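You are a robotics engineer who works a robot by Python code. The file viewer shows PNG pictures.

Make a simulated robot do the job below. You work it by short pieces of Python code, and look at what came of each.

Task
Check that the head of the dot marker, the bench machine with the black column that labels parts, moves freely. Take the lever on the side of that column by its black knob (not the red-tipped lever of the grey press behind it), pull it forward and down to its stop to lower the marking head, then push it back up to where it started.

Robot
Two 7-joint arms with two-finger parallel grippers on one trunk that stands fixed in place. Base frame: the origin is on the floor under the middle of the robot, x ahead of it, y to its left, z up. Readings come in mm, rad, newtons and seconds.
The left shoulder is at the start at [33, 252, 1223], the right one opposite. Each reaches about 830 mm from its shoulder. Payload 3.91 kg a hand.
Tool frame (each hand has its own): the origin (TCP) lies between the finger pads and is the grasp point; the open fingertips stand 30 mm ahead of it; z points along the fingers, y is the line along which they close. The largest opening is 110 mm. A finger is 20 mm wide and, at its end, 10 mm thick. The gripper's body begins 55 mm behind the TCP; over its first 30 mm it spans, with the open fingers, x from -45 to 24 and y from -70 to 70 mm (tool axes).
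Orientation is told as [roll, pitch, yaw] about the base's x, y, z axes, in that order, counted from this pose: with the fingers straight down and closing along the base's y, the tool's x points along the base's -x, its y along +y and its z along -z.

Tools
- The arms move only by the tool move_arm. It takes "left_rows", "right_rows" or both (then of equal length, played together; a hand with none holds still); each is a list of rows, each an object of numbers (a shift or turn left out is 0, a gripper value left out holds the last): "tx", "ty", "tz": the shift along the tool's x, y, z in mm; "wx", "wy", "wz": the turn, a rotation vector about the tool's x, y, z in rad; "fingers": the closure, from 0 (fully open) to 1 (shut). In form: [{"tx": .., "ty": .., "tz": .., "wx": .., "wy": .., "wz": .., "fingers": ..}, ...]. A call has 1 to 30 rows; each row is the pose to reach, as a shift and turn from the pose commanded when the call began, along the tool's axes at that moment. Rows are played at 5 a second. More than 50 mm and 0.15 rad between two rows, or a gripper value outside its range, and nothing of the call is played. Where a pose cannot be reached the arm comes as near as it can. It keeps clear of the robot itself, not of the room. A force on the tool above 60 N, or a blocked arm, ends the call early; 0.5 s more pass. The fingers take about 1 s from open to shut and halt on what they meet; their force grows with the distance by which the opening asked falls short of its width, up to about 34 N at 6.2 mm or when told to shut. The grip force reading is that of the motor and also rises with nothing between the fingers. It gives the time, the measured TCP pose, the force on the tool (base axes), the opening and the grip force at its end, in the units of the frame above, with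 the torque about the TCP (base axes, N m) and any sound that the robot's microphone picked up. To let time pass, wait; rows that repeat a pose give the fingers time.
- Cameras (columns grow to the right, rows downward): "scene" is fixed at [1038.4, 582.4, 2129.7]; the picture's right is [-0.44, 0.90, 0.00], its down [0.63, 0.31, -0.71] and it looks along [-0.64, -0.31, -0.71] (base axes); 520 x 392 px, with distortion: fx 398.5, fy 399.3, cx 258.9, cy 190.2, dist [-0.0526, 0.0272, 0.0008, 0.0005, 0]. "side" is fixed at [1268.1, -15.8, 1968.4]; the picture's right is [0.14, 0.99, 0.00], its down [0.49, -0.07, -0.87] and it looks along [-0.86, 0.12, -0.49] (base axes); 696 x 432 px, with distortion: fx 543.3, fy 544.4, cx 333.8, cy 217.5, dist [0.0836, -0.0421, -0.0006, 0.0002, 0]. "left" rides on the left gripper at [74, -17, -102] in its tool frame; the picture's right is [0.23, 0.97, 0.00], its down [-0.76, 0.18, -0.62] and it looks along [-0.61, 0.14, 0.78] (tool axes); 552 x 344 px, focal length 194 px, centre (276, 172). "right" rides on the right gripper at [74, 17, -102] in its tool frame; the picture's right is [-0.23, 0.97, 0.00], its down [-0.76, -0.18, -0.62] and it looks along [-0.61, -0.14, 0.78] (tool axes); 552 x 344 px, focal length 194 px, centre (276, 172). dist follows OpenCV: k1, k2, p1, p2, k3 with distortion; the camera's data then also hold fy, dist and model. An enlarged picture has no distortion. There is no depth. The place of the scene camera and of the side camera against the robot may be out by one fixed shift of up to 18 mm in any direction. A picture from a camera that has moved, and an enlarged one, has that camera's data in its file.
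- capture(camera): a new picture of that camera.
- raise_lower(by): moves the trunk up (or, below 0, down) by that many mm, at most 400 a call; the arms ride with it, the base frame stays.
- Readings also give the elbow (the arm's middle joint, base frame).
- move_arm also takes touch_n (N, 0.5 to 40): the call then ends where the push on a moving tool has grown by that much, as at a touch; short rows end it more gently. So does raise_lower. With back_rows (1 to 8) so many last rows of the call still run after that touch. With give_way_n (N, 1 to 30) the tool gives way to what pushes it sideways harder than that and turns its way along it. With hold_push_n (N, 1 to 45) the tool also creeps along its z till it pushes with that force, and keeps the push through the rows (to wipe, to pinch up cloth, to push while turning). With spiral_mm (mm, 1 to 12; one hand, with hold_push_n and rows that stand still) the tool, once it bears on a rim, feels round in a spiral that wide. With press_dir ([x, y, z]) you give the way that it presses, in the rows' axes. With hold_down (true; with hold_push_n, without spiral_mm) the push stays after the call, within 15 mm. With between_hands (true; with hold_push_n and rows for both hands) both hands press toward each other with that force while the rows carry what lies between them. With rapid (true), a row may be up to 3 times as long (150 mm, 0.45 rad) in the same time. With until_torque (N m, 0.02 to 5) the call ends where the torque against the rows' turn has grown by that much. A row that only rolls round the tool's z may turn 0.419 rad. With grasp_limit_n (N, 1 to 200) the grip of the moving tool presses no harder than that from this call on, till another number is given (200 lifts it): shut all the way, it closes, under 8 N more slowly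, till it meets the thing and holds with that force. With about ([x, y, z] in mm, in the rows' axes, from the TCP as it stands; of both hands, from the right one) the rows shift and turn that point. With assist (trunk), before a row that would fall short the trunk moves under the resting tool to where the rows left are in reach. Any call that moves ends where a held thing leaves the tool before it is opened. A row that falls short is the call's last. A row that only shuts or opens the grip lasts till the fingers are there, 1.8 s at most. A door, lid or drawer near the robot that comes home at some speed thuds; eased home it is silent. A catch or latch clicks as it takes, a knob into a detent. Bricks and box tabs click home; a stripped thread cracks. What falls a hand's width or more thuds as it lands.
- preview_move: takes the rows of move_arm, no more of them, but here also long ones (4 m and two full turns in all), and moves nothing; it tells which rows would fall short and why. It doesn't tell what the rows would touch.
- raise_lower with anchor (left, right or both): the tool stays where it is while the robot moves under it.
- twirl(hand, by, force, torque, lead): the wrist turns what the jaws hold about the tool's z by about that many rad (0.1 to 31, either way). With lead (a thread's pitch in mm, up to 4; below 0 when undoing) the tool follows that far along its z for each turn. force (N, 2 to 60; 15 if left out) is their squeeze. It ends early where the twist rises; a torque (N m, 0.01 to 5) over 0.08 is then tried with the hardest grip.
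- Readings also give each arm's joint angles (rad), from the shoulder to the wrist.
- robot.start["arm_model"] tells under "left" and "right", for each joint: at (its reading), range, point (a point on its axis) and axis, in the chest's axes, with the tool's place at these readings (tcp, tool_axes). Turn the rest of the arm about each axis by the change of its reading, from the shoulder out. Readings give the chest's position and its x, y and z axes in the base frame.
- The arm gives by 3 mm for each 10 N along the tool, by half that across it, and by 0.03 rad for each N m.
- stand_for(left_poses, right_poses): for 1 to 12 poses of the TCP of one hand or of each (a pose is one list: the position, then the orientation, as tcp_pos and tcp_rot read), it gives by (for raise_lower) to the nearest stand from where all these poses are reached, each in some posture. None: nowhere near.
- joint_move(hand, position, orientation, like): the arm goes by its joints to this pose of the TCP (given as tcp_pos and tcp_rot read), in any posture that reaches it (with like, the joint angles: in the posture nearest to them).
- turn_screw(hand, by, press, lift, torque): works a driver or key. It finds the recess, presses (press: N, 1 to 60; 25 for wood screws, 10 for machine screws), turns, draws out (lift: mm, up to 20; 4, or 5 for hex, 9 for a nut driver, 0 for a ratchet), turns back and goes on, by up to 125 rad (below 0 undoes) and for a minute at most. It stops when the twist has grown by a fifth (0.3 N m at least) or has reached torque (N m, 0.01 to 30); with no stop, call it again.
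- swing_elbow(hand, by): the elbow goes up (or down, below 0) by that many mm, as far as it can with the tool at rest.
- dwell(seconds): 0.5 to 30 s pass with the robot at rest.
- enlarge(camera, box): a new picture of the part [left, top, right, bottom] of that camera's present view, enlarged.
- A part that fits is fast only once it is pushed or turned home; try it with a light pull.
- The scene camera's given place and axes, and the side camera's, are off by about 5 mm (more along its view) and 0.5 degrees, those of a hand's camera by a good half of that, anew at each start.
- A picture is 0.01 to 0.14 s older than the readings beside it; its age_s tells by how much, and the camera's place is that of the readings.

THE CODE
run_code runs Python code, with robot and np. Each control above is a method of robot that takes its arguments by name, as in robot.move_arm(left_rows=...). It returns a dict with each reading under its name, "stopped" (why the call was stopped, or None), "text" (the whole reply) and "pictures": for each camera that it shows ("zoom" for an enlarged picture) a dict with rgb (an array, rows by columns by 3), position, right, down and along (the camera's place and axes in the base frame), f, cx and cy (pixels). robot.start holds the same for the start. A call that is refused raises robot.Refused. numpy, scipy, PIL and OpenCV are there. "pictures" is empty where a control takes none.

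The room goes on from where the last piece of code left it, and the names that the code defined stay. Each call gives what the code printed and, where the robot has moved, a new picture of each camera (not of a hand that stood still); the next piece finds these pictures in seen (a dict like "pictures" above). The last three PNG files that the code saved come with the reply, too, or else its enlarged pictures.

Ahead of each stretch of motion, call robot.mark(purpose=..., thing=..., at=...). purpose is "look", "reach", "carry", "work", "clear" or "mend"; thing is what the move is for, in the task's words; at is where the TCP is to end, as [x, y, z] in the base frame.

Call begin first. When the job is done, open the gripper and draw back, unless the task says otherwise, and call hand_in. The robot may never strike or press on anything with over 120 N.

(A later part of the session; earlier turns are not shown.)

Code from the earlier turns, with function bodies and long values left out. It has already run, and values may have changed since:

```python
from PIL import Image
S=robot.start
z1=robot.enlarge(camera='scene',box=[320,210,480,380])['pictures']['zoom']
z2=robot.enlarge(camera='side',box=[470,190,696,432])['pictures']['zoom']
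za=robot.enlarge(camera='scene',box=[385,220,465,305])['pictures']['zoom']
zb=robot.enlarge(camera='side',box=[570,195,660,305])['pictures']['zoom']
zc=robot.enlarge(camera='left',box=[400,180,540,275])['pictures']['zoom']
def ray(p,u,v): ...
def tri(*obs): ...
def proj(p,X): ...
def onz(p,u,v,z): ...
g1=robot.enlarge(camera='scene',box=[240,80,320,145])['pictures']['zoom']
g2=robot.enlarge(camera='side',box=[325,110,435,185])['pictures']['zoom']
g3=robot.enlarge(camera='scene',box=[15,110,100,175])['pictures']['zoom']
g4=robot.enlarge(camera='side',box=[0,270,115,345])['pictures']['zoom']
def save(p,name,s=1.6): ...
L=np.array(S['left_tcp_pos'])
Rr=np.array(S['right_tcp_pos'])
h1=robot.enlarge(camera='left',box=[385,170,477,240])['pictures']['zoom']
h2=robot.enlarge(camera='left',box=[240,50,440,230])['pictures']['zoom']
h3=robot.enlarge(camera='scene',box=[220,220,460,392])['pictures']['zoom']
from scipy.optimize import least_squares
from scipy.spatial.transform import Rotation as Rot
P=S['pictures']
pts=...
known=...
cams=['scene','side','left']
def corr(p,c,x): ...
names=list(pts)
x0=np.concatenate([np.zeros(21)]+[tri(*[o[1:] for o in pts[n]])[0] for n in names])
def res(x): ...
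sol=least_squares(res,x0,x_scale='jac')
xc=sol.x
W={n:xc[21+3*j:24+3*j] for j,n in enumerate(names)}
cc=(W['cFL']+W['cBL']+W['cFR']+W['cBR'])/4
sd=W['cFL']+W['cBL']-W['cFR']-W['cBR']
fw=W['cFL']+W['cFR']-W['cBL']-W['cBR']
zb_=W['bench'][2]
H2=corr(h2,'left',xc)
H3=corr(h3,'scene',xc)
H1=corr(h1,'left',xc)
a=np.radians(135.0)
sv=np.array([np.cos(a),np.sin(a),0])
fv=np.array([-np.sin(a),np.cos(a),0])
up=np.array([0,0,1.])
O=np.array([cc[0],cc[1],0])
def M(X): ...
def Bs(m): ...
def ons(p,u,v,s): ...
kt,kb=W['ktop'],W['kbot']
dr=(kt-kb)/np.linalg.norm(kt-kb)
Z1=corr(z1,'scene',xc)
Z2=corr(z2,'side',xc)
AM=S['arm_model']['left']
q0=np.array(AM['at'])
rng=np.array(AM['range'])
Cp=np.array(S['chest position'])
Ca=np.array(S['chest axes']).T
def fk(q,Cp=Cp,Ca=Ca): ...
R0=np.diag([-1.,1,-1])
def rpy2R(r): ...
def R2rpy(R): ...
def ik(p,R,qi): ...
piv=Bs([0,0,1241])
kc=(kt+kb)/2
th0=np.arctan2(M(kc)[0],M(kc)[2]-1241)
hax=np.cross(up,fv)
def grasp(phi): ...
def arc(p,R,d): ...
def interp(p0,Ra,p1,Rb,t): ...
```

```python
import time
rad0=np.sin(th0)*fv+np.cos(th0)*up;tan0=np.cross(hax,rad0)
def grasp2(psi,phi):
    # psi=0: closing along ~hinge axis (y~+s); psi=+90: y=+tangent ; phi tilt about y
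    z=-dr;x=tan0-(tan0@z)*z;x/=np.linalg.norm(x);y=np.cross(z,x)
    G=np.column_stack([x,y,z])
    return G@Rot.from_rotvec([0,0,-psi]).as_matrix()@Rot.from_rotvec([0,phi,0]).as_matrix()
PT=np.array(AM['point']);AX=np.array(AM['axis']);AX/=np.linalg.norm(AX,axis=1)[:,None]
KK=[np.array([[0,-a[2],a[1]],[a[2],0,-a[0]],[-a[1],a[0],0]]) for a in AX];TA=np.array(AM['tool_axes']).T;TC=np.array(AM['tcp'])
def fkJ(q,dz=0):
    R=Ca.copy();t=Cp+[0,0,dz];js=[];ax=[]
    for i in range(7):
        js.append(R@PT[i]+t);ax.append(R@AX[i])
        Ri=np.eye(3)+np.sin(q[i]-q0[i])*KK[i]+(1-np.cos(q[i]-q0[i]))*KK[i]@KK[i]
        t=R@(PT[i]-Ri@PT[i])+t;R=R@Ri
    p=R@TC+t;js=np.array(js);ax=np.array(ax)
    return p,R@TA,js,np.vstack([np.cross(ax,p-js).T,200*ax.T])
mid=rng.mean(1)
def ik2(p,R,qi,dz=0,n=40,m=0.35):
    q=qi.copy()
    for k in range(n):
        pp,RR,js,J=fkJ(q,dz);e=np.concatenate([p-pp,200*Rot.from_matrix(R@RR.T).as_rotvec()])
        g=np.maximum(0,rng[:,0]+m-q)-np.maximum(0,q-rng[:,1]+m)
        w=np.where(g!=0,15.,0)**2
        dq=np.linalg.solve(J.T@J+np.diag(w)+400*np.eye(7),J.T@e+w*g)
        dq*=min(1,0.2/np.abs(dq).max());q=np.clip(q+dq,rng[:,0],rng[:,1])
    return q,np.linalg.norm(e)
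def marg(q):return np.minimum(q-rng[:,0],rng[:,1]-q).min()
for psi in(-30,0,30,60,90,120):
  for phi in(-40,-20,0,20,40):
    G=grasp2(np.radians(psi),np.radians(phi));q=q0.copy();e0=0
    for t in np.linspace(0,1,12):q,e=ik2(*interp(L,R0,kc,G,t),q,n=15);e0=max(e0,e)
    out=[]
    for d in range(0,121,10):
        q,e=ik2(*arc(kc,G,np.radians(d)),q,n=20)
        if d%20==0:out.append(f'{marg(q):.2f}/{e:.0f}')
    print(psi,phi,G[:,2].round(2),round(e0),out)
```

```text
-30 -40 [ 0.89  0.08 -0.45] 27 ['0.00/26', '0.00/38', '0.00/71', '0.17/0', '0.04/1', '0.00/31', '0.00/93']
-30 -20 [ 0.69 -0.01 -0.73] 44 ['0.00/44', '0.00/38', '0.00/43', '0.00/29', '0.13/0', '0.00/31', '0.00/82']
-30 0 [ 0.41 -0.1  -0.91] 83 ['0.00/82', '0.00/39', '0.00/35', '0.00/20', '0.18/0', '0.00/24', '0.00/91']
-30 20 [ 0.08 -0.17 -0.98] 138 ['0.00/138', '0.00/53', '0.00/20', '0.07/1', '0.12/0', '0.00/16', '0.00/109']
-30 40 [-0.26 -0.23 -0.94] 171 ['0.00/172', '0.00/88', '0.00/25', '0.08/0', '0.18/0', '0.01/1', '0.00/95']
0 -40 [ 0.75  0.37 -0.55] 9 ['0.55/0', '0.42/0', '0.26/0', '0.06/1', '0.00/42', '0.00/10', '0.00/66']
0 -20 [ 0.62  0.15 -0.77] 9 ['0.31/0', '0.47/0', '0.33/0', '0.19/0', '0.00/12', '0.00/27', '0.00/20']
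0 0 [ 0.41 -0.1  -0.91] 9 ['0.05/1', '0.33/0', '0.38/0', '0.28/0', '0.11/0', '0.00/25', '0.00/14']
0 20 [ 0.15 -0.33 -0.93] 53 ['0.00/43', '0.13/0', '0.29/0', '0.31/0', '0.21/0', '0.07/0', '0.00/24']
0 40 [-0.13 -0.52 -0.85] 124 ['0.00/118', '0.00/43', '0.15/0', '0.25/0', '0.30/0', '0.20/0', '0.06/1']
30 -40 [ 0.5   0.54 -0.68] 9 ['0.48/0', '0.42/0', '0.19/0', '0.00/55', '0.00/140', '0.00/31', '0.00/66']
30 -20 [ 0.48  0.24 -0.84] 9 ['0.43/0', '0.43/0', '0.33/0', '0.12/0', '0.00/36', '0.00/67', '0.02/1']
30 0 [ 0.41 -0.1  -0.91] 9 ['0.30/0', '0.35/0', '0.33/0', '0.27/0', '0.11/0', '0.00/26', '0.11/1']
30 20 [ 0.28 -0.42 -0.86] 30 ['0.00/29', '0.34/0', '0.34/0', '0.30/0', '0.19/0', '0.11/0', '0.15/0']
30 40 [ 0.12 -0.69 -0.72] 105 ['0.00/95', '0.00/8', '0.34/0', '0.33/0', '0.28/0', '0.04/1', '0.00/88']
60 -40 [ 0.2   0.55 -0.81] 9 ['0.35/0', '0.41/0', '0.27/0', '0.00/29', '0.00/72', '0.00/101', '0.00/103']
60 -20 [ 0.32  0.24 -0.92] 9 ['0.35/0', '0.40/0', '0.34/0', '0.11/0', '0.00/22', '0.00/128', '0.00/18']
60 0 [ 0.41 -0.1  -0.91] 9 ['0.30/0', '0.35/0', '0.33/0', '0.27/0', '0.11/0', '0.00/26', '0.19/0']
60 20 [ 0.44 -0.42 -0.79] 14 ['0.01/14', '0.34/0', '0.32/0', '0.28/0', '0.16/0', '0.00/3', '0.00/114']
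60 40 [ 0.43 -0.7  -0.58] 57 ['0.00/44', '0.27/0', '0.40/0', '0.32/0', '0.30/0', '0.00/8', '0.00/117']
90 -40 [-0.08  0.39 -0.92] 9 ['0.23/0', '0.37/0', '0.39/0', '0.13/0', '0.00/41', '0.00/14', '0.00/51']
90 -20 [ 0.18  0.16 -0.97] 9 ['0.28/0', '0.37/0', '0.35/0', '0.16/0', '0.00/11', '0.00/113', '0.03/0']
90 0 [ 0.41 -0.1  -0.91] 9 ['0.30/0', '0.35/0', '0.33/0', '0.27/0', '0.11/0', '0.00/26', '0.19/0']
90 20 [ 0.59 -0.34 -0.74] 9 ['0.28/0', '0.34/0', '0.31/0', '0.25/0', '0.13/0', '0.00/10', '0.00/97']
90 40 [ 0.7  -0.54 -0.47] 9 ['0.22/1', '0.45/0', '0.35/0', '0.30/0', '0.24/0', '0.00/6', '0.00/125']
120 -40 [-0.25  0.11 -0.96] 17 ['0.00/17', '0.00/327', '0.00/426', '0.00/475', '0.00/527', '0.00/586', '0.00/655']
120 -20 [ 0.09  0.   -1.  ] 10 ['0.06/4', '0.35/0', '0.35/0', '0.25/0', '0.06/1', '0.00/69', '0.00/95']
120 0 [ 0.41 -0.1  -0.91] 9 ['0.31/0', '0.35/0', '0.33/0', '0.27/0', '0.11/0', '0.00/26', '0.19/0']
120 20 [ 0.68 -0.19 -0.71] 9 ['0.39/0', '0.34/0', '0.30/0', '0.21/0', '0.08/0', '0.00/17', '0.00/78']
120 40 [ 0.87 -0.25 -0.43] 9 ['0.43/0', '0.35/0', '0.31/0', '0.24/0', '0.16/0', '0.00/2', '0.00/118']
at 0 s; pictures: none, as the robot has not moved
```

```python
def rows_from(p0,Ra,poses,f=None):
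    out=[]
    for i,(p,R) in enumerate(poses):
        t=Ra.T@(p-p0);w=Rot.from_matrix(Ra.T@R).as_rotvec()
        r=dict(tx=t[0],ty=t[1],tz=t[2],wx=w[0],wy=w[1],wz=w[2]);r={k:float(v) for k,v in r.items()}
        if f is not None:r['fingers']=float(f[i] if np.ndim(f) else f)
        out.append(r)
    return out
for psi,phi in((90,0),(90,20),(90,40),(90,55),(60,30),(30,20)):
    G=grasp2(np.radians(psi),np.radians(phi));print('=====',psi,phi,G.T.round(2).tolist())
    pre=kc-G[:,2]*110
    poses=[interp(L,R0,pre,G,t) for t in np.linspace(0,1,9)[1:]]+[arc(kc,G,np.radians(d)) for d in range(0,131,10)]
    print(robot.preview_move(left_rows=rows_from(L,R0,poses))['text'])
    q=q0.copy()
    for i,ps in enumerate(poses):
        q,e=ik2(*ps,q,n=25)
        if i>=7 and i%2==0:print((i-8)*10,q,round(e),fkJ(q)[2][3].round(),fkJ(q)[2][5].round())
```

```text
===== 90 0 [[0.6, -0.72, 0.35], [-0.69, -0.69, -0.23], [0.41, -0.1, -0.91]]
left hand would fall short: row 8, 9, 19, 20, 21, 22 (row 8: joint 6 at its end (1 is at the shoulder); short by 61.0 mm and 0.279 rad; another posture of the arm reaches the last pose; with assist the robot looks for a place from which the rows are in reach)
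0 [ 0.133  2.256 -0.095  0.656 -0.572  1.694 -1.509] 0 [  92.  511. 1424.] [ 275.  724. 1553.]
20 [ 0.885  2.219 -0.409  1.442 -0.944  1.235 -1.262] 0 [ -54.  525. 1395.] [ 203.  652. 1508.]
40 [ 1.451  2.228 -0.765  1.917 -1.366  0.963 -1.078] 0 [-131.  528. 1314.] [ 146.  595. 1432.]
60 [ 2.025  2.289 -1.239  2.231 -1.886  0.795 -0.981] 0 [-164.  521. 1197.] [ 111.  560. 1332.]
80 [ 2.316  2.456 -1.686  2.337 -2.474  0.434 -0.891] 0 [-179.  486. 1111.] [ 102.  551. 1222.]
100 [ 2.697  2.566 -2.05   2.194 -2.525  0.034 -1.371] 26 [-132.  456. 1014.] [ 132.  570. 1127.]
120 [ 2.396  2.251 -2.373  1.853 -1.915 -0.932 -2.007] 0 [-121.  524. 1103.] [ 163.  612. 1021.]
===== 90 20 [[0.43, -0.64, 0.64], [-0.69, -0.69, -0.23], [0.59, -0.34, -0.74]]
left hand would fall short: row 7, 8, 9, 21, 22 (row 7: joint 6 at its end (1 is at the shoulder); short by 44.0 mm and 0.192 rad; another posture of the arm reaches the last pose; with assist the robot looks for a place from which the rows are in reach)
0 [ 0.124  2.203 -0.261  0.553 -0.128  1.728 -1.626] 0 [  90.  525. 1406.] [ 241.  769. 1520.]
20 [ 0.903  2.227 -0.585  1.33  -0.46   1.182 -1.617] 0 [ -59.  526. 1390.] [ 176.  705. 1480.]
40 [ 1.469  2.246 -0.897  1.762 -0.793  0.863 -1.617] 0 [-137.  526. 1309.] [ 125.  654. 1412.]
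60 [ 1.998  2.31  -1.283  2.032 -1.12   0.655 -1.718] 0 [-169.  517. 1200.] [  94.  623. 1323.]
80 [ 2.359  2.438 -1.65   2.118 -1.113  0.457 -2.212] 0 [-171.  490. 1105.] [  86.  615. 1224.]
100 [ 2.813  2.566 -1.921  2.003 -0.907  0.571 -2.946] 10 [-109.  457.  999.] [ 107.  631. 1135.]
120 [ 2.967  2.566 -2.007  1.77  -0.869  0.857 -3.002] 97 [-71. 456. 978.] [ 123.  673. 1082.]
===== 90 40 [[0.2, -0.49, 0.85], [-0.69, -0.69, -0.23], [0.7, -0.54, -0.47]]
left hand would fall short: row 6, 7, 8, 9, 20, 21, 22 (row 6: joint 6 at its end (1 is at the shoulder); short by 43.0 mm and 0.175 rad; another posture of the arm reaches the last pose; with assist the robot looks for a place from which the rows are in reach)
0 [ 0.116  2.057 -0.114  0.482  0.023  1.782 -1.618] 0 [  86.  548. 1368.] [ 219.  807. 1470.]
20 [ 1.007  2.081 -0.645  1.196 -0.23   1.314 -1.789] 0 [ -47.  551. 1347.] [ 167.  755. 1437.]
40 [ 1.426  2.192 -0.997  1.568 -0.261  1.016 -2.098] 0 [-119.  537. 1307.] [ 125.  713. 1381.]
60 [ 1.817  2.258 -1.306  1.788 -0.344  0.833 -2.434] 0 [-156.  528. 1235.] [  99.  687. 1308.]
80 [ 2.396  2.325 -1.651  1.855 -0.623  0.854 -2.669] 0 [-142.  515. 1112.] [  92.  680. 1227.]
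100 [ 2.863  2.441 -1.874  1.765 -0.781  1.026 -3.002] 6 [ -84.  488. 1017.] [ 105.  693. 1148.]
120 [ 2.967  2.524 -1.954  1.576 -0.844  1.224 -3.002] 125 [-69. 467. 987.] [  97.  716. 1065.]
===== 90 55 [[0.01, -0.33, 0.94], [-0.69, -0.69, -0.23], [0.73, -0.64, -0.24]]
left hand would fall short: row 5, 6, 7, 8, 9, 21, 22 (row 5: joint 6 at its end (1 is at the shoulder); short by 13.0 mm and 0.052 rad; another posture of the arm reaches the last pose; with assist the robot looks for a place from which the rows are in reach)
0 [ 0.091  1.938  0.077  0.466  0.081  1.795 -1.589] 1 [  84.  562. 1336.] [ 214.  827. 1425.]
20 [ 1.2    1.906 -0.673  1.087 -0.21   1.448 -1.796] 0 [ -27.  572. 1296.] [ 172.  785. 1399.]
40 [ 1.538  2.06  -1.069  1.406 -0.137  1.242 -2.205] 0 [ -90.  558. 1276.] [ 138.  752. 1354.]
60 [ 1.783  2.149 -1.336  1.588 -0.125  1.123 -2.629] 0 [-124.  547. 1239.] [ 117.  731. 1295.]
80 [ 2.622  2.218 -1.718  1.643 -0.628  1.234 -2.678] 0 [ -91.  536. 1095.] [ 112.  726. 1230.]
100 [ 2.905  2.303 -1.889  1.571 -0.729  1.335 -3.002] 13 [ -58.  519. 1042.] [ 122.  736. 1166.]
120 [ 2.967  2.359 -1.981  1.417 -0.834  1.462 -3.002] 129 [ -51.  506. 1022.] [ 117.  755. 1095.]
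===== 60 30 [[-0.05, -0.79, 0.61], [-0.9, -0.24, -0.38], [0.44, -0.57, -0.7]]
left hand would fall short: row 5, 6, 7, 8, 9, 10, 20, 21, 22 (row 5: joint 2, 6 at its end (1 is at the shoulder); short by 70.0 mm and 0.227 rad; another posture of the arm reaches the last pose; with assist the robot looks for a place from which the rows are in reach)
0 [-0.107  2.155 -0.098  0.318 -0.032  1.978 -2.125] 38 [ 128.  531. 1379.] [ 250.  786. 1502.]
20 [ 0.587  2.188 -0.461  1.006 -0.244  1.548 -2.255] 0 [   3.  531. 1403.] [ 204.  749. 1490.]
40 [ 1.166  2.231 -0.77   1.525 -0.489  1.14  -2.327] 0 [-100.  528. 1357.] [ 148.  693. 1438.]
60 [ 1.687  2.266 -1.1    1.858 -0.796  0.871 -2.407] 0 [-155.  525. 1266.] [ 108.  653. 1363.]
80 [ 2.152  2.348 -1.473  2.029 -1.036  0.691 -2.639] 0 [-171.  510. 1161.] [  89.  634. 1272.]
100 [ 2.746  2.5   -1.804  2.018 -1.229  0.768 -3.002] 6 [-117.  475. 1023.] [  93.  637. 1179.]
120 [ 2.967  2.566 -1.945  1.872 -1.186  0.85  -3.002] 111 [-73. 457. 980.] [ 117.  659. 1116.]
===== 30 20 [[-0.41, -0.87, 0.28], [-0.87, 0.28, -0.42], [0.28, -0.42, -0.86]]
left hand would fall short: row 4, 5, 6, 7, 8, 9, 10 (row 4: joint 2, 6 at its end (1 is at the shoulder); short by 23.0 mm and 0.052 rad; another posture of the arm reaches the last pose; with assist the robot looks for a place from which the rows are in reach)
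0 [-0.321  2.239 -0.026  0.091 -0.203  2.007 -2.713] 33 [ 173.  514. 1375.] [ 279.  756. 1534.]
20 [ 0.555  2.223 -0.334  1.064 -0.541  1.547 -2.603] 0 [   7.  522. 1416.] [ 226.  712. 1521.]
40 [ 1.172  2.225 -0.644  1.627 -0.875  1.164 -2.496] 0 [ -99.  527. 1358.] [ 164.  650. 1464.]
60 [ 1.732  2.254 -1.025  2.004 -1.29   0.918 -2.425] 0 [-155.  526. 1259.] [ 118.  605. 1380.]
80 [ 2.205  2.369 -1.464  2.211 -1.686  0.69  -2.51 ] 0 [-172.  506. 1149.] [  96.  583. 1279.]
100 [ 2.208  2.455 -1.804  2.2   -2.028  0.11  -2.568] 0 [-188.  486. 1131.] [ 100.  587. 1174.]
120 [ 2.412  2.413 -2.137  1.976 -2.269 -0.351 -2.705] 0 [-154.  493. 1084.] [ 129.  615. 1077.]
at 0 s; pictures: scene, side
```

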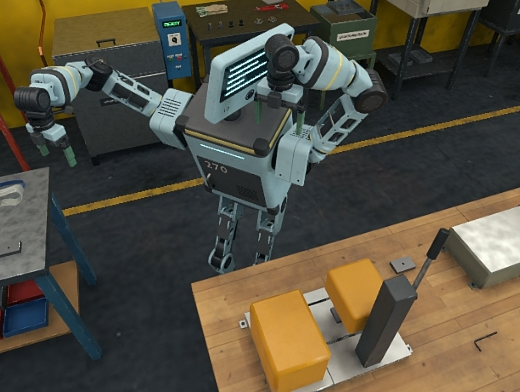

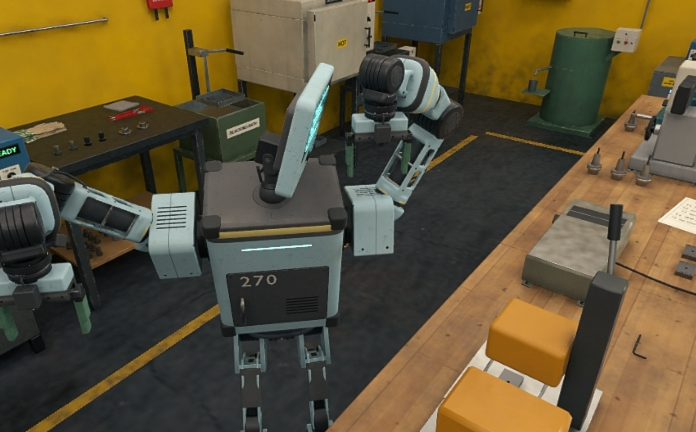

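```python
for psi,phi in((105,20),(120,20),(120,30),(120,40),(120,55),(135,20),(135,35),(135,50),(150,20),(150,35),(180,20),(180,35),(0,-20),(0,-35)):
    G=grasp2(np.radians(psi),np.radians(phi));print('=====',psi,phi,G.T.round(2).tolist())
    pre=kc-G[:,2]*85
    poses=[interp(L,R0,pre,G,t) for t in np.linspace(0,1,10)[1:]]+[arc(kc,G,np.radians(d)) for d in range(0,131,10)]
    print(robot.preview_move(left_rows=rows_from(L,R0,poses))['text'][:170])
```

```text
===== 105 20 [[0.58, -0.45, 0.68], [-0.51, -0.85, -0.14], [0.64, -0.27, -0.72]]
left hand would fall short: row 9, 23 (row 9: joint 6 at its end (1 is at the shoulder); short by 17.0 mm and 0.087 rad; another posture of the arm reaches the last pose;
===== 120 20 [[0.67, -0.23, 0.7], [-0.29, -0.96, -0.03], [0.68, -0.19, -0.71]]
left hand would fall short: row 20, 21, 22, 23 (row 20: joint 2, 7 at its end (1 is at the shoulder); short by 5.0 mm and 0.035 rad; another posture of the arm reaches th
===== 120 30 [[0.55, -0.19, 0.82], [-0.29, -0.96, -0.03], [0.78, -0.22, -0.58]]
left hand would fall short: row 21, 22, 23 (row 21: joint 1, 2, 7 at its end (1 is at the shoulder); short by 16.0 mm and 0.14 rad; another posture of the arm reaches the
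===== 120 40 [[0.4, -0.15, 0.9], [-0.29, -0.96, -0.03], [0.87, -0.25, -0.43]]
left hand would fall short: row 21, 22, 23 (row 21: joint 1, 7 at its end (1 is at the shoulder); short by 22.0 mm and 0.175 rad; another posture of the arm reaches the l
===== 120 55 [[0.16, -0.08, 0.98], [-0.29, -0.96, -0.03], [0.94, -0.28, -0.18]]
left hand would fall short: row 22, 23 (row 22: joint 6, 7 at its end (1 is at the shoulder); short by 5.0 mm and 0.017 rad; another posture of the arm reaches the last p
===== 135 20 [[0.72, 0.01, 0.7], [-0.06, -1.0, 0.08], [0.69, -0.1, -0.71]]
left hand would fall short: row 20, 21, 22, 23 (row 20: joint 2, 7 at its end (1 is at the shoulder); short by 7.0 mm and 0.052 rad; another posture of the arm reaches th
===== 135 35 [[0.51, 0.04, 0.86], [-0.06, -1.0, 0.08], [0.86, -0.09, -0.51]]
left hand would fall short: row 21, 22, 23 (row 21: joint 1, 2, 7 at its end (1 is at the shoulder); short by 18.0 mm and 0.157 rad; another posture of the arm reaches th
===== 135 50 [[0.27, 0.06, 0.96], [-0.06, -1.0, 0.08], [0.96, -0.08, -0.27]]
left hand would fall short: row 1, 2, 3, 4, 5, 6, 7, 8, 9, 10, 11, 20, 21, 22, 23 (row 1: joint 2, 6 at its end (1 is at the shoulder); short by 50.0 mm and 0.314 rad; an
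===== 150 20 [[0.7, 0.26, 0.66], [0.18, -0.97, 0.18], [0.69, -0.01, -0.73]]
left hand would fall short: row 1, 2, 3, 4, 5, 6, 7, 8, 9, 10, 11, 12, 13, 14, 15, 20, 21, 22, 23 (row 1: joint 2, 6 at its end (1 is at the shoulder); short by 45.0 mm a
===== 150 35 [[0.5, 0.25, 0.83], [0.18, -0.97, 0.18], [0.85, 0.06, -0.53]]
left hand would fall short: row 1, 2, 3, 4, 5, 6, 7, 8, 9, 10, 11, 12, 13, 14, 21, 22, 23 (row 1: joint 2, 6 at its end (1 is at the shoulder); short by 45.0 mm and 0.262
===== 180 20 [[0.51, 0.68, 0.53], [0.6, -0.72, 0.35], [0.62, 0.15, -0.77]]
left hand would fall short: row 1, 2, 3, 4, 5, 6, 7, 8, 9, 10, 11, 12, 13, 14, 15, 16, 17, 18, 19, 20, 21, 22, 23 (row 1: joint 2, 6 at its end (1 is at the shoulder); sh
===== 180 35 [[0.33, 0.62, 0.71], [0.6, -0.72, 0.35], [0.73, 0.32, -0.61]]
left hand would fall short: row 1, 2, 3, 4, 5, 6, 7, 8, 9, 10, 11, 12, 13, 14, 15, 16, 17, 18, 19, 20, 21, 22, 23 (row 1: joint 2, 6 at its end (1 is at the shoulder); sh
===== 0 -20 [[-0.51, -0.68, -0.53], [-0.6, 0.72, -0.35], [0.62, 0.15, -0.77]]
left hand would fall short: row 18, 19, 20, 21, 22, 23 (row 18: joint 2, 5 at its end (1 is at the shoulder); short by 4.0 mm and 0.035 rad; another posture of the arm re
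===== 0 -35 [[-0.33, -0.62, -0.71], [-0.6, 0.72, -0.35], [0.73, 0.32, -0.61]]
every row is in reach
at 0 s; pictures: scene, side
```

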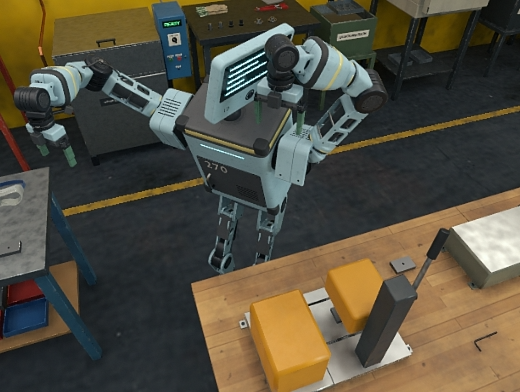

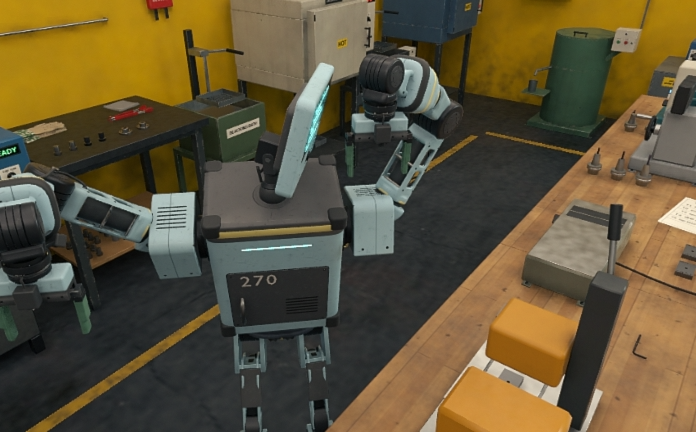

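```python
def approach(G,n=17,back=85):
    pre=kc-G[:,2]*back;c2=pre-G[:,2]*70+np.array([0,-130,0]);c1=L+[10,170,0]
    ts=np.linspace(0,1,400);C=np.array([(1-t)**3*L+3*(1-t)**2*t*c1+3*(1-t)*t*t*c2+t**3*pre for t in ts])
    sl=np.concatenate([[0],np.cumsum(np.linalg.norm(np.diff(C,axis=0),axis=1))]);sl/=sl[-1]
    w=np.minimum(1,np.minimum(np.arange(1,n+1),np.arange(n,0,-1))/3.);u=np.cumsum(w)/w.sum()
    return [(np.array([np.interp(k,sl,C[:,j]) for j in range(3)]),interp(L,R0,pre,G,k)[1]) for k in u],u
for psi,phi in((105,30),(110,25),(110,35),(110,45),(115,35),(115,45),(115,55)):
    G=grasp2(np.radians(psi),np.radians(phi));print('=====',psi,phi,G.T.round(2).tolist())
    ap,u=approach(G,16)
    poses=ap+[arc(kc,G,np.radians(d)) for d in range(0,131,10)]
    print(robot.preview_move(left_rows=rows_from(L,R0,poses))['text'][:170])
    q=q0.copy()
    for i,ps in enumerate(poses):
        q,e=ik2(*ps,q,n=25)
        if i in(15,16,19,22,25):print((i-16)*10,q,round(e),fkJ(q)[2][3].round(),fkJ(q)[2][5].round())
```

```text
===== 105 30 [[0.46, -0.4, 0.8], [-0.51, -0.85, -0.14], [0.73, -0.34, -0.59]]
left hand would fall short: row 28, 29, 30 (row 28: joint 1, 2, 7 at its end (1 is at the shoulder); short by 18.0 mm and 0.14 rad; another posture of the arm reaches the
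-10 [ 0.194  2.159 -0.316  0.31   0.005  1.865 -1.414] 3 [  76.  534. 1396.] [ 150.  796. 1541.]
0 [ 0.395  2.181 -0.421  0.809 -0.055  1.49  -1.389] 0 [  39.  532. 1404.] [ 213.  771. 1492.]
30 [ 1.292  2.241 -0.872  1.6   -0.399  0.882 -1.578] 0 [-118.  527. 1338.] [ 133.  690. 1416.]
60 [ 2.049  2.317 -1.392  1.966 -0.71   0.597 -1.918] 0 [-169.  516. 1186.] [  90.  647. 1293.]
90 [ 2.658  2.479 -1.854  1.94  -0.626  0.663 -2.739] 0 [-130.  479. 1039.] [  96.  654. 1156.]
===== 110 25 [[0.55, -0.36, 0.75], [-0.44, -0.89, -0.1], [0.71, -0.27, -0.65]]
left hand would fall short: row 28, 29, 30 (row 28: joint 2, 7 at its end (1 is at the shoulder); short by 24.0 mm and 0.175 rad; another posture of the arm reaches the l
-10 [ 0.254  2.21  -0.345  0.41  -0.086  1.802 -1.317] 1 [  65.  525. 1412.] [ 158.  780. 1559.]
0 [ 0.403  2.215 -0.422  0.849 -0.135  1.452 -1.276] 0 [  36.  525. 1414.] [ 218.  758. 1504.]
30 [ 1.33   2.243 -0.844  1.655 -0.593  0.846 -1.331] 0 [-122.  526. 1333.] [ 134.  673. 1423.]
60 [ 2.104  2.334 -1.397  2.036 -0.974  0.544 -1.597] 0 [-170.  513. 1174.] [  89.  629. 1294.]
90 [ 2.622  2.507 -1.874  2.003 -0.59   0.517 -2.703] 0 [-140.  473. 1040.] [  97.  636. 1150.]
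===== 110 35 [[0.42, -0.31, 0.85], [-0.44, -0.89, -0.1], [0.79, -0.33, -0.51]]
left hand would fall short: row 28, 29, 30 (row 28: joint 1, 2, 7 at its end (1 is at the shoulder); short by 20.0 mm and 0.157 rad; another posture of the arm reaches th
-10 [ 0.478  2.16  -0.445  0.593 -0.04   1.675 -1.327] 0 [  24.  536. 1398.] [ 134.  797. 1521.]
0 [ 0.527  2.161 -0.475  0.916 -0.056  1.378 -1.313] 0 [  15.  536. 1397.] [ 202.  769. 1477.]
30 [ 1.344  2.241 -0.938  1.619 -0.289  0.829 -1.612] 0 [-123.  528. 1328.] [ 127.  694. 1398.]
60 [ 2.081  2.314 -1.448  1.934 -0.513  0.603 -2.054] 0 [-166.  517. 1178.] [  91.  658. 1277.]
90 [ 2.698  2.459 -1.882  1.869 -0.513  0.766 -2.781] 0 [-119.  484. 1035.] [ 102.  669. 1146.]
===== 110 45 [[0.28, -0.24, 0.93], [-0.44, -0.89, -0.1], [0.85, -0.38, -0.36]]
left hand would fall short: row 28, 29, 30 (row 28: joint 1, 7 at its end (1 is at the shoulder); short by 25.0 mm and 0.192 rad; another posture of the arm reaches the l
-10 [ 0.676  2.113 -0.57   0.725  0.038  1.574 -1.365] 0 [  -5.  545. 1377.] [ 118.  810. 1478.]
0 [ 0.65   2.11  -0.544  0.977  0.04   1.31  -1.37 ] 0 [  -1.  546. 1378.] [ 190.  778. 1448.]
30 [ 1.356  2.217 -1.021  1.575 -0.015  0.876 -1.865] 0 [-119.  533. 1320.] [ 126.  714. 1372.]
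60 [ 1.99   2.274 -1.484  1.823 -0.106  0.741 -2.438] 0 [-158.  525. 1197.] [  98.  685. 1261.]
90 [ 2.748  2.389 -1.903  1.729 -0.439  0.993 -2.847] 0 [ -99.  500. 1040.] [ 112.  700. 1145.]
===== 115 35 [[0.45, -0.24, 0.86], [-0.37, -0.93, -0.07], [0.81, -0.29, -0.51]]
left hand would fall short: row 28, 29, 30 (row 28: joint 1, 2, 7 at its end (1 is at the shoulder); short by 19.0 mm and 0.157 rad; another posture of the arm reaches th
-10 [ 0.636  2.169 -0.463  0.751 -0.159  1.558 -1.203] 0 [  -4.  535. 1396.] [ 129.  784. 1520.]
0 [ 0.622  2.143 -0.463  0.99  -0.17   1.301 -1.182] 0 [   1.  539. 1390.] [ 198.  760. 1476.]
30 [ 1.409  2.239 -0.96   1.663 -0.358  0.769 -1.489] 0 [-129.  529. 1317.] [ 125.  687. 1393.]
60 [ 2.152  2.324 -1.486  1.958 -0.56   0.566 -1.959] 0 [-165.  515. 1162.] [  91.  653. 1269.]
90 [ 2.706  2.468 -1.907  1.867 -0.44   0.748 -2.785] 0 [-118.  482. 1032.] [ 105.  667. 1138.]
===== 115 45 [[0.3, -0.19, 0.93], [-0.37, -0.93, -0.07], [0.88, -0.32, -0.35]]
left hand would fall short: row 28, 29, 30 (row 28: joint 1, 7 at its end (1 is at the shoulder); short by 25.0 mm and 0.192 rad; another posture of the arm reaches the l
-10 [ 0.832  2.142 -0.629  0.883 -0.047  1.442 -1.264] 0 [ -34.  541. 1375.] [ 111.  795. 1476.]
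0 [ 0.754  2.109 -0.568  1.062 -0.049  1.21  -1.26 ] 0 [ -17.  546. 1372.] [ 185.  767. 1447.]
30 [ 1.453  2.215 -1.054  1.629 -0.088  0.792 -1.753] 0 [-127.  534. 1304.] [ 123.  705. 1365.]
60 [ 2.104  2.287 -1.537  1.852 -0.16   0.694 -2.348] 0 [-157.  523. 1173.] [  98.  679. 1251.]
90 [ 2.758  2.4   -1.933  1.727 -0.366  0.975 -2.853] 0 [ -98.  498. 1037.] [ 116.  698. 1134.]
===== 115 55 [[0.15, -0.13, 0.98], [-0.37, -0.93, -0.07], [0.92, -0.35, -0.18]]
left hand would fall short: row 27, 28, 29, 30 (row 27: joint 1, 7 at its end (1 is at the shoulder); short by 6.0 mm and 0.035 rad; another posture of the arm reaches th
-10 [ 1.     2.123 -0.798  0.988  0.093  1.348 -1.361] 0 [ -55.  547. 1353.] [ 100.  802. 1430.]
0 [ 0.884  2.073 -0.676  1.124  0.084  1.134 -1.361] 0 [ -30.  553. 1353.] [ 178.  772. 1415.]
30 [ 1.524  2.169 -1.146  1.586  0.111  0.862 -1.951] 0 [-120.  543. 1286.] [ 127.  721. 1337.]
60 [ 2.029  2.226 -1.579  1.739  0.124  0.883 -2.61 ] 0 [-143.  534. 1189.] [ 110.  705. 1233.]
90 [ 2.8    2.315 -1.976  1.582 -0.296  1.192 -2.911] 0 [ -77.  516. 1048.] [ 132.  727. 1132.]
at 0 s; pictures: scene, side
```

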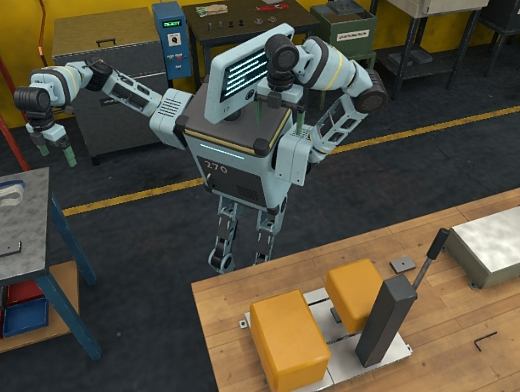

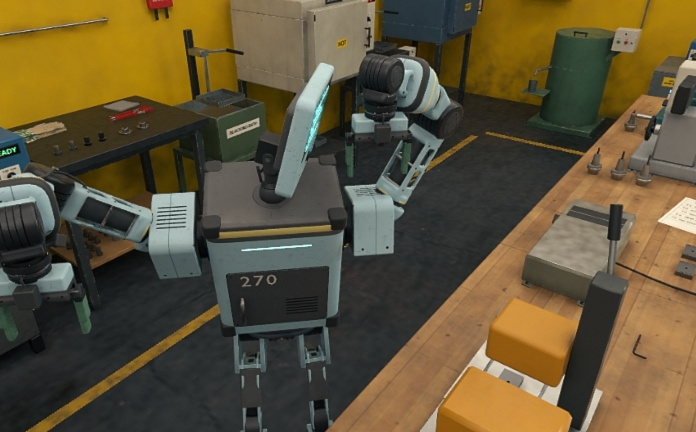

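```python
G=grasp2(np.radians(112),np.radians(35))
ap,u=approach(G,16)
print(max(np.linalg.norm(b[0]-a[0]) for a,b in zip(ap,ap[1:])))
robot.mark(purpose='reach',thing='black knob of the dot marker lever',at=[float(v) for v in kc])
r=robot.move_arm(left_rows=rows_from(L,rpy2R(S['left_tcp_rot']),ap,0.35*u))
print(r['text']);print(ap[-1][0],R2rpy(G))
cmd=ap[-1]
```

```text
36.97490130565711
Traceback (most recent call last):
  File "code13", line 6, in <module>
    r=robot.move_arm(left_rows=rows_from(L,rpy2R(S['left_tcp_rot']),ap,0.35*u))
Refused: row 3 steps farther than a row can; nothing moved
at 0 s; pictures: scene, side
```

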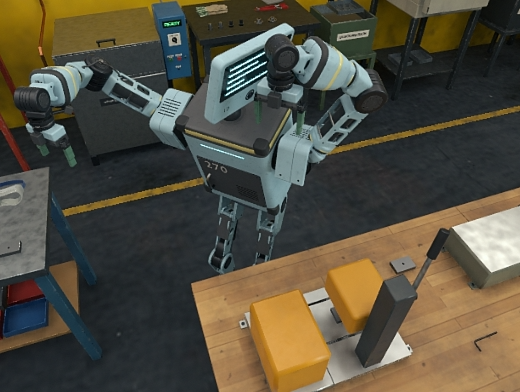

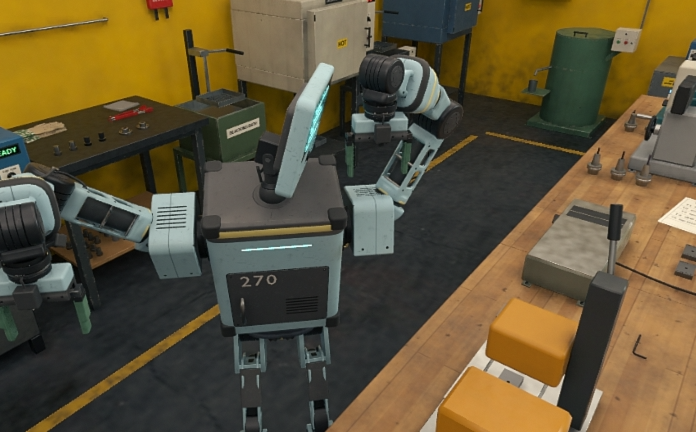

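```python
ap,u=approach(G,23)
print(max(Rot.from_matrix(b[1]@a[1].T).magnitude() for a,b in zip(ap,ap[1:])))
rows=rows_from(L,rpy2R(S['left_tcp_rot']),ap,0.35*u)
pv=robot.preview_move(left_rows=rows)['text'];print(pv)
if 'every row' in pv:
    r=robot.move_arm(left_rows=rows)
    print(r['text']);print(ap[-1][0],R2rpy(G))
    cmd=ap[-1]
```

```text
0.1300174092432274
every row is in reach
time_s: 5.0
left_tcp_pos: [283.6, 731.6, 1422.8]
left_tcp_rot: [-0.165, 1.03, 2.574]
left_ft_force: [1.0, 1.0, 0.0]
left_wrist_torque: [0.02, -0.02, 0.02]
left_width: 73.1
left_grasp_force: 0.0
left_joint angles: [0.644, 2.056, -0.192, 0.688, -0.422, 1.644, -1.155]
left_elbow: [4.4, 548.1, 1375.0]
right_tcp_pos: [451.5, -409.2, 1323.2]
right_tcp_rot: [0.001, 0.0, -0.002]
right_ft_force: [-0.2, 0.4, 0.3]
right_wrist_torque: [0.0, 0.01, -0.03]
right_width: 110.2
right_grasp_force: 0.1
right_joint angles: [-0.169, 2.344, 0.688, 1.379, 2.234, -1.768, 0.309]
right_elbow: [157.3, -478.8, 1434.6]
left joints allow a turn about the tool's z of: [1.92, -4.538]
trunk travel left (down, up): [-477.0, 37.0]
chest position: [13.4, 0.3, 1227.4]
chest axes: [[0.9622, 0.0, -0.2725], [0.0, 1.0, -0.0001], [0.2725, 0.0001, 0.9622]]
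[ 284.389  732.438 1423.306] [-0.17   1.027  2.571]
at 5 s; pictures: scene, left, side
```

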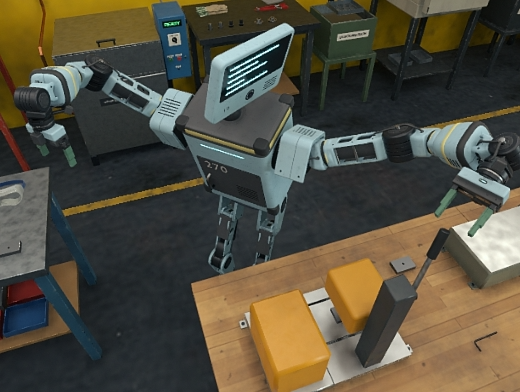

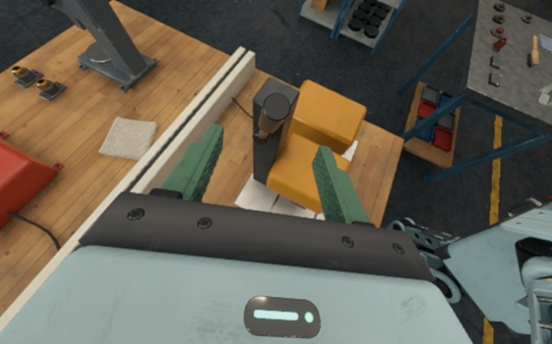

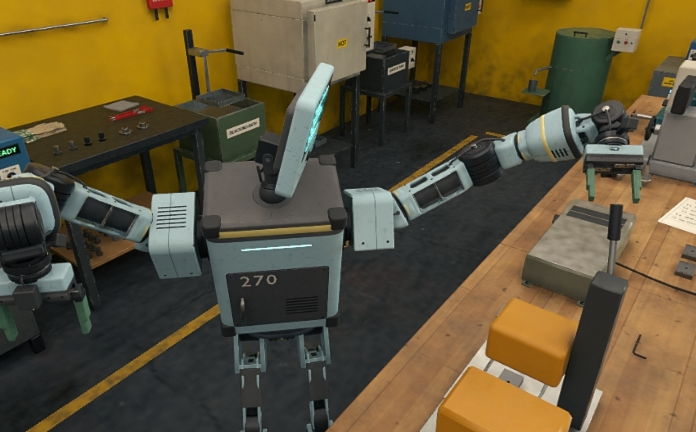

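```python
from PIL import ImageDraw
e1=robot.enlarge(camera='left',box=[225,70,325,160])['pictures']['zoom']
e2=robot.enlarge(camera='scene',box=[410,175,510,265])['pictures']['zoom']
e3=robot.enlarge(camera='side',box=[565,160,665,250])['pictures']['zoom']
def ann(p,c,Xs,name,s=2):
    im=Image.fromarray(np.asarray(p['rgb']).astype('uint8'));im=im.resize((im.width*s,im.height*s),Image.LANCZOS);d=ImageDraw.Draw(im)
    q=corr(p,c,xc) if c else p
    for X in Xs:
        u_,v_=proj(q,X)*s+(s-1)/2;d.ellipse([u_-3,v_-3,u_+3,v_+3],outline='red')
    im.save(name)
Tp=np.array(r['left_tcp_pos']);TR=rpy2R(r['left_tcp_rot'])
tips=[Tp+TR@[0,s*41.5,30] for s in(-1,1)]
Xs=[kt,kb,W['cFL'],W['cBL'],W['cFR'],W['cBR'],Bs([0,52,1241])]+tips
ann(e1,None,Xs,'e1.png');ann(e2,'scene',Xs,'e2.png');ann(e3,'side',Xs,'e3.png')
```

```text
at 5 s; pictures: e1.png, e2.png, e3.png
```

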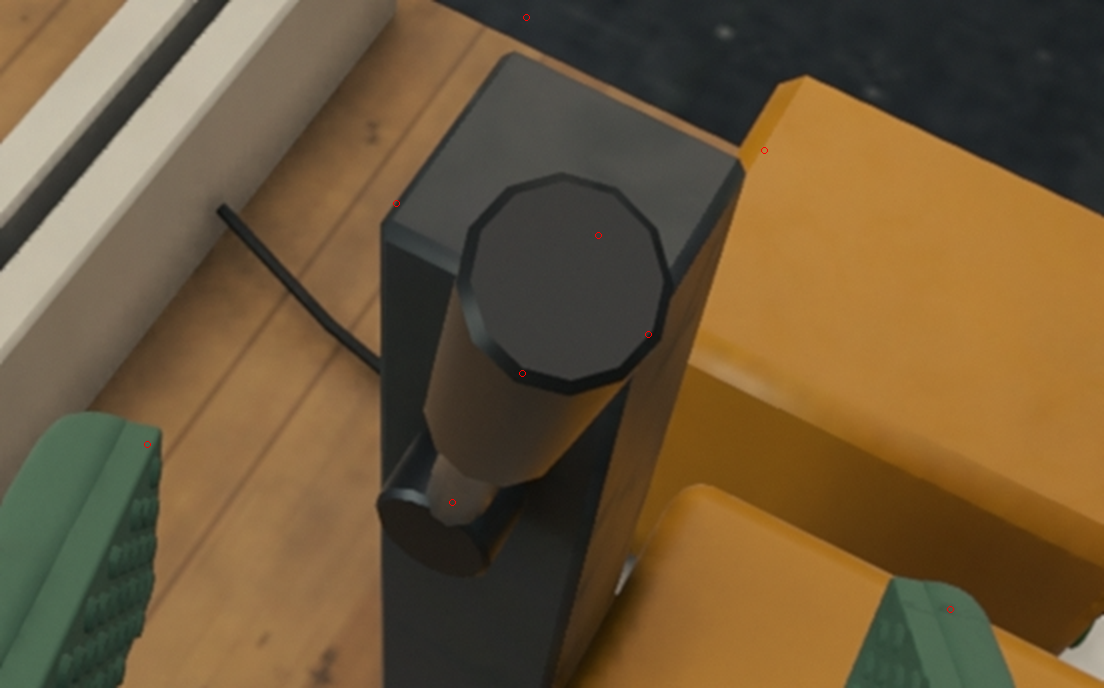

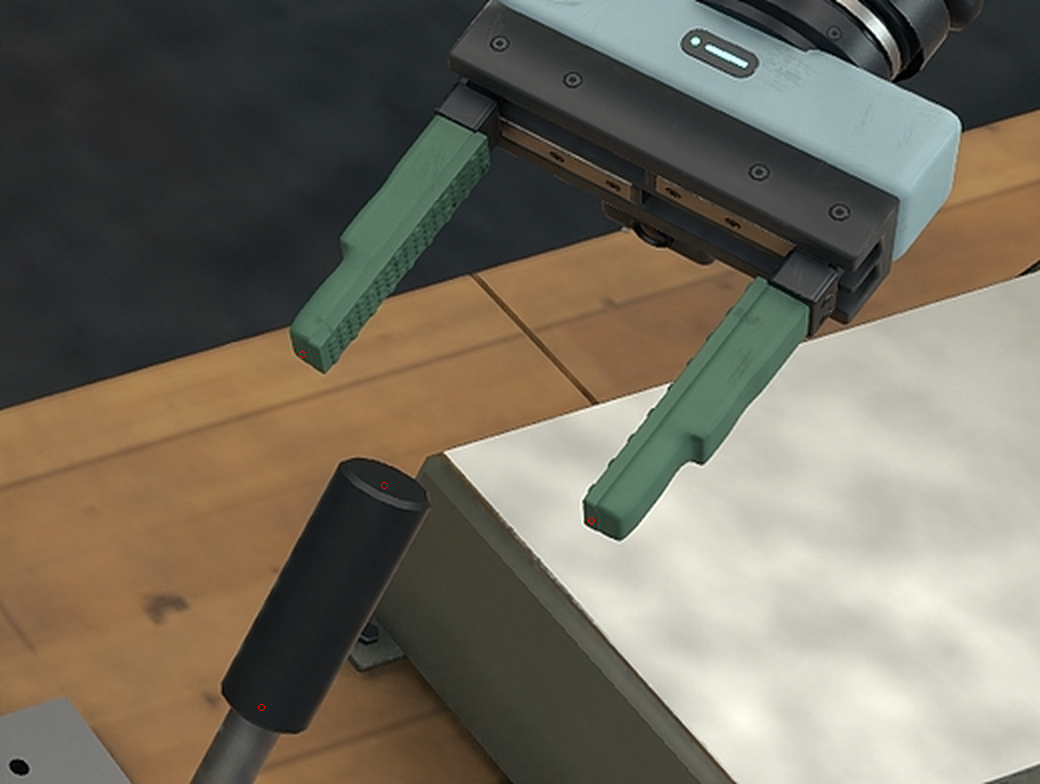

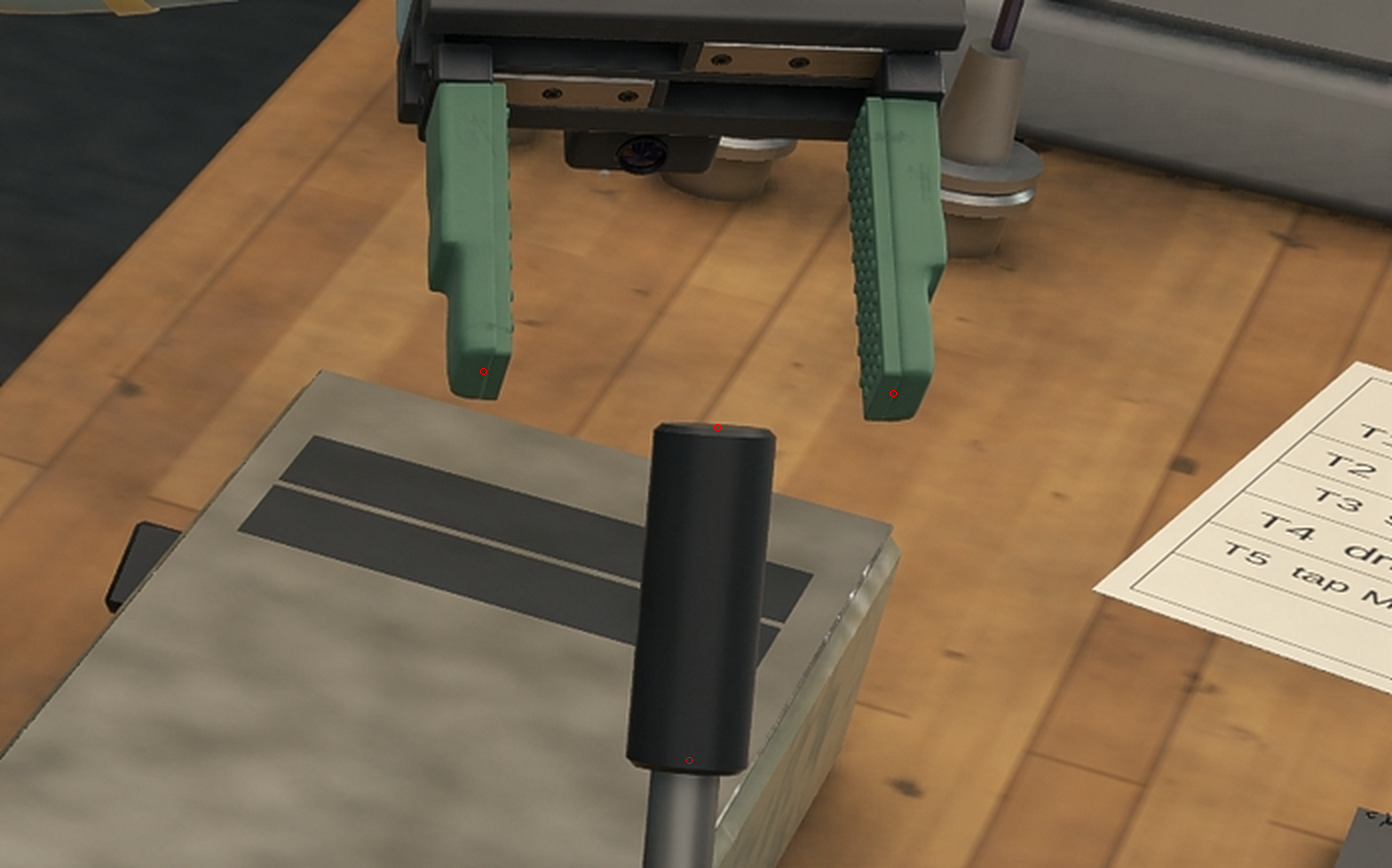

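```python
def corr(p,c,x):
    i=cams.index(c);t=x[3+6*i:6+6*i]+(x[:3] if i<2 else 0);w=x[6+6*i:9+6*i]
    if i==2:
        A=np.column_stack([p['right'],p['down'],p['along']]);t=A@t;w=A@w
    R=Rot.from_rotvec(w).as_matrix()
    q=dict(p);q['position']=p['position']+t
    for k in('right','down','along'):q[k]=R@p[k]
    return q
pts['ktop'].append(('left',e1,566/2,281/2))
pts['kbot'].append(('left',e1,499/2,410/2))
pts['cBL'].append(('left',e1,386/2,223/2))
pts['cBR'].append(('left',e1,511/2,52/2))
pts['cFR'].append(('left',e1,740/2,159/2))
pts['hub']=[('left',e1,434/2,532/2),('left',h1,525/2,363/2)]
known+=[(tips[1],[('scene',e2,308/2,354/2),('side',e3,478/2,374/2)]),(tips[0],[('scene',e2,602/2,521/2),('side',e3,893/2,396/2)])]
names=list(pts)
x0=np.concatenate([np.zeros(21)]+[tri(*[o[1:] for o in pts[n]])[0] for n in names])
sol=least_squares(res,x0,x_scale='jac',loss='soft_l1');xc=sol.x
print(sol.cost,xc[:21])
W={n:xc[21+3*j:24+3*j] for j,n in enumerate(names)}
cc=(W['cFL']+W['cBL']+W['cFR']+W['cBR'])/4;O=np.array([cc[0],cc[1],0])
for n in W:print(n,W[n],M(W[n]),[(proj(corr(p,c,xc),W[n])-[u_,v_]).round(1).tolist() for c,p,u_,v_ in pts[n]])
kt,kb=W['ktop'],W['kbot'];print(G.T@((kt+kb)/2-kc));print(dr,(kt-kb)/np.linalg.norm(kt-kb),(kt-W['hub']+10*sv)/np.linalg.norm(kt-W['hub']+10*sv))
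H2=corr(h2,'left',xc);H3=corr(h3,'scene',xc);zb_=W['bench'][2]
for p,a,b,z in((H2,(134,168),(351,41.5),zb_+20),(H2,(221,140),(358,66),zb_+20),(H3,(247,365),(412,301),zb_+20),(H3,(0,129),(445,0),zb_)):
    A=onz(p,*a,z);B=onz(p,*b,z);print(np.degrees(np.arctan2(*(B-A)[1::-1])))
```

```text
16.23283534415507 [ -3.798  -1.782 -14.565  -4.342  -2.577  -5.603   0.001  -0.002  -0.003
   2.723   2.045   1.937   0.001   0.002  -0.001   1.888  -2.428  -2.979
  -0.001   0.006   0.002]
ktop [ 336.611  710.006 1412.077] [  40.314  111.794 1412.077] [[2.0, -0.0], [1.6, -1.9], [-0.2, -0.2], [0.1, -0.0]]
kbot [ 365.574  703.01  1345.226] [  24.781   86.367 1345.226] [[-0.8, 2.0], [0.2, 0.9], [0.7, -1.7], [0.1, -0.7]]
hole [ 45.331 688.026 887.794] [261.822 302.218 887.794] [[-0.5, 0.3], [0.1, 0.0]]
bolt [507.094 263.707 885.487] [ 235.346 -324.336  885.487] [[-0.4, -0.1], [0.2, -0.0]]
bench [449.462  29.289 880.121] [ 441.856 -449.343  880.121] [[0.6, 0.2], [-0.3, 0.0]]
allen [236.629 962.443 876.712] [-67.487 360.992 876.712] [[-0.4, 0.4], [-1.9, 1.5], [0.7, 0.3]]
allen2 [258.083 982.446 875.544] [-96.803 359.966 875.544] [[0.4, -0.2], [-0.6, 0.5], [0.0, 0.1]]
cFL [ 403.56   659.389 1295.135] [  28.766   28.663 1295.135] [[-0.8, -0.2], [0.8, 0.2], [0.1, -0.0]]
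cBL [ 444.068  699.051 1297.32 ] [ -27.923   28.065 1297.32 ] [[-0.3, -1.9], [-1.6, -2.3], [-0.8, 0.3], [-0.5, 0.1]]
cFR [ 445.026  619.756 1296.72 ] [  27.469  -28.683 1296.72 ] [[0.9, 1.3], [3.6, 0.2], [0.5, 0.1]]
cBR [ 484.018  659.651 1296.117] [ -28.312  -28.045 1296.117] [[0.1, -0.9], [-3.0, 1.1], [-0.3, -0.1]]
hub [ 403.673  698.216 1240.491] [   1.231   56.037 1240.491] [[0.0, 0.7], [-0.4, 1.7]]
[-1.909  0.067 -0.667]
[-0.406  0.096  0.909] [-0.396  0.096  0.913] [-0.395  0.1    0.913]
135.80631097498141
134.79129596524578
135.23142414158792
135.0025748451978
at 5 s; pictures: none, as the robot has not moved
```

```python
kc=(kt+kb)/2;piv=Bs([0.5,0,1240.5]);dr=(kt-kb)/np.linalg.norm(kt-kb)
ref_side=robot.enlarge(camera='side',box=[470,190,696,432])['pictures']['zoom']
robot.mark(purpose='reach',thing='black knob of the dot marker lever',at=[float(v) for v in kc])
poses=[interp(*cmd,kc,G,t) for t in(0.12,0.35,0.6,0.8,0.94,1,1)]
r=robot.move_arm(left_rows=rows_from(*cmd,poses,[.35,.35,.35,.4,.45,.5,1]))
cmd=poses[-1];print(r['text'],kc)
```

```text
time_s: 7.3
left_tcp_pos: [349.5, 705.1, 1377.0]
left_tcp_rot: [-0.168, 1.026, 2.568]
left_ft_force: [-1.3, -1.9, -0.2]
left_wrist_torque: [0.01, 0.01, -0.03]
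left_width: 23.3
left_grasp_force: 33.9
left_joint angles: [0.707, 1.995, -0.255, 0.96, -0.473, 1.395, -1.091]
left_elbow: [5.2, 557.9, 1352.2]
right_tcp_pos: [451.3, -409.6, 1323.2]
right_tcp_rot: [0.001, 0.0, -0.002]
right_ft_force: [0.4, 0.5, -0.4]
right_wrist_torque: [0.01, -0.04, 0.0]
right_width: 110.2
right_grasp_force: 0.1
right_joint angles: [-0.169, 2.344, 0.688, 1.379, 2.234, -1.768, 0.309]
right_elbow: [157.3, -478.8, 1434.6]
left joints allow a turn about the tool's z of: [2.094, -4.712]
trunk travel left (down, up): [-477.0, 37.0]
chest position: [13.2, -0.1, 1227.4]
chest axes: [[0.9622, 0.0, -0.2723], [0.0, 1.0, 0.0002], [0.2723, -0.0002, 0.9622]] [ 351.093  706.508 1378.651]
at 7 s; pictures: scene, left, side, 053_zoom.png
```

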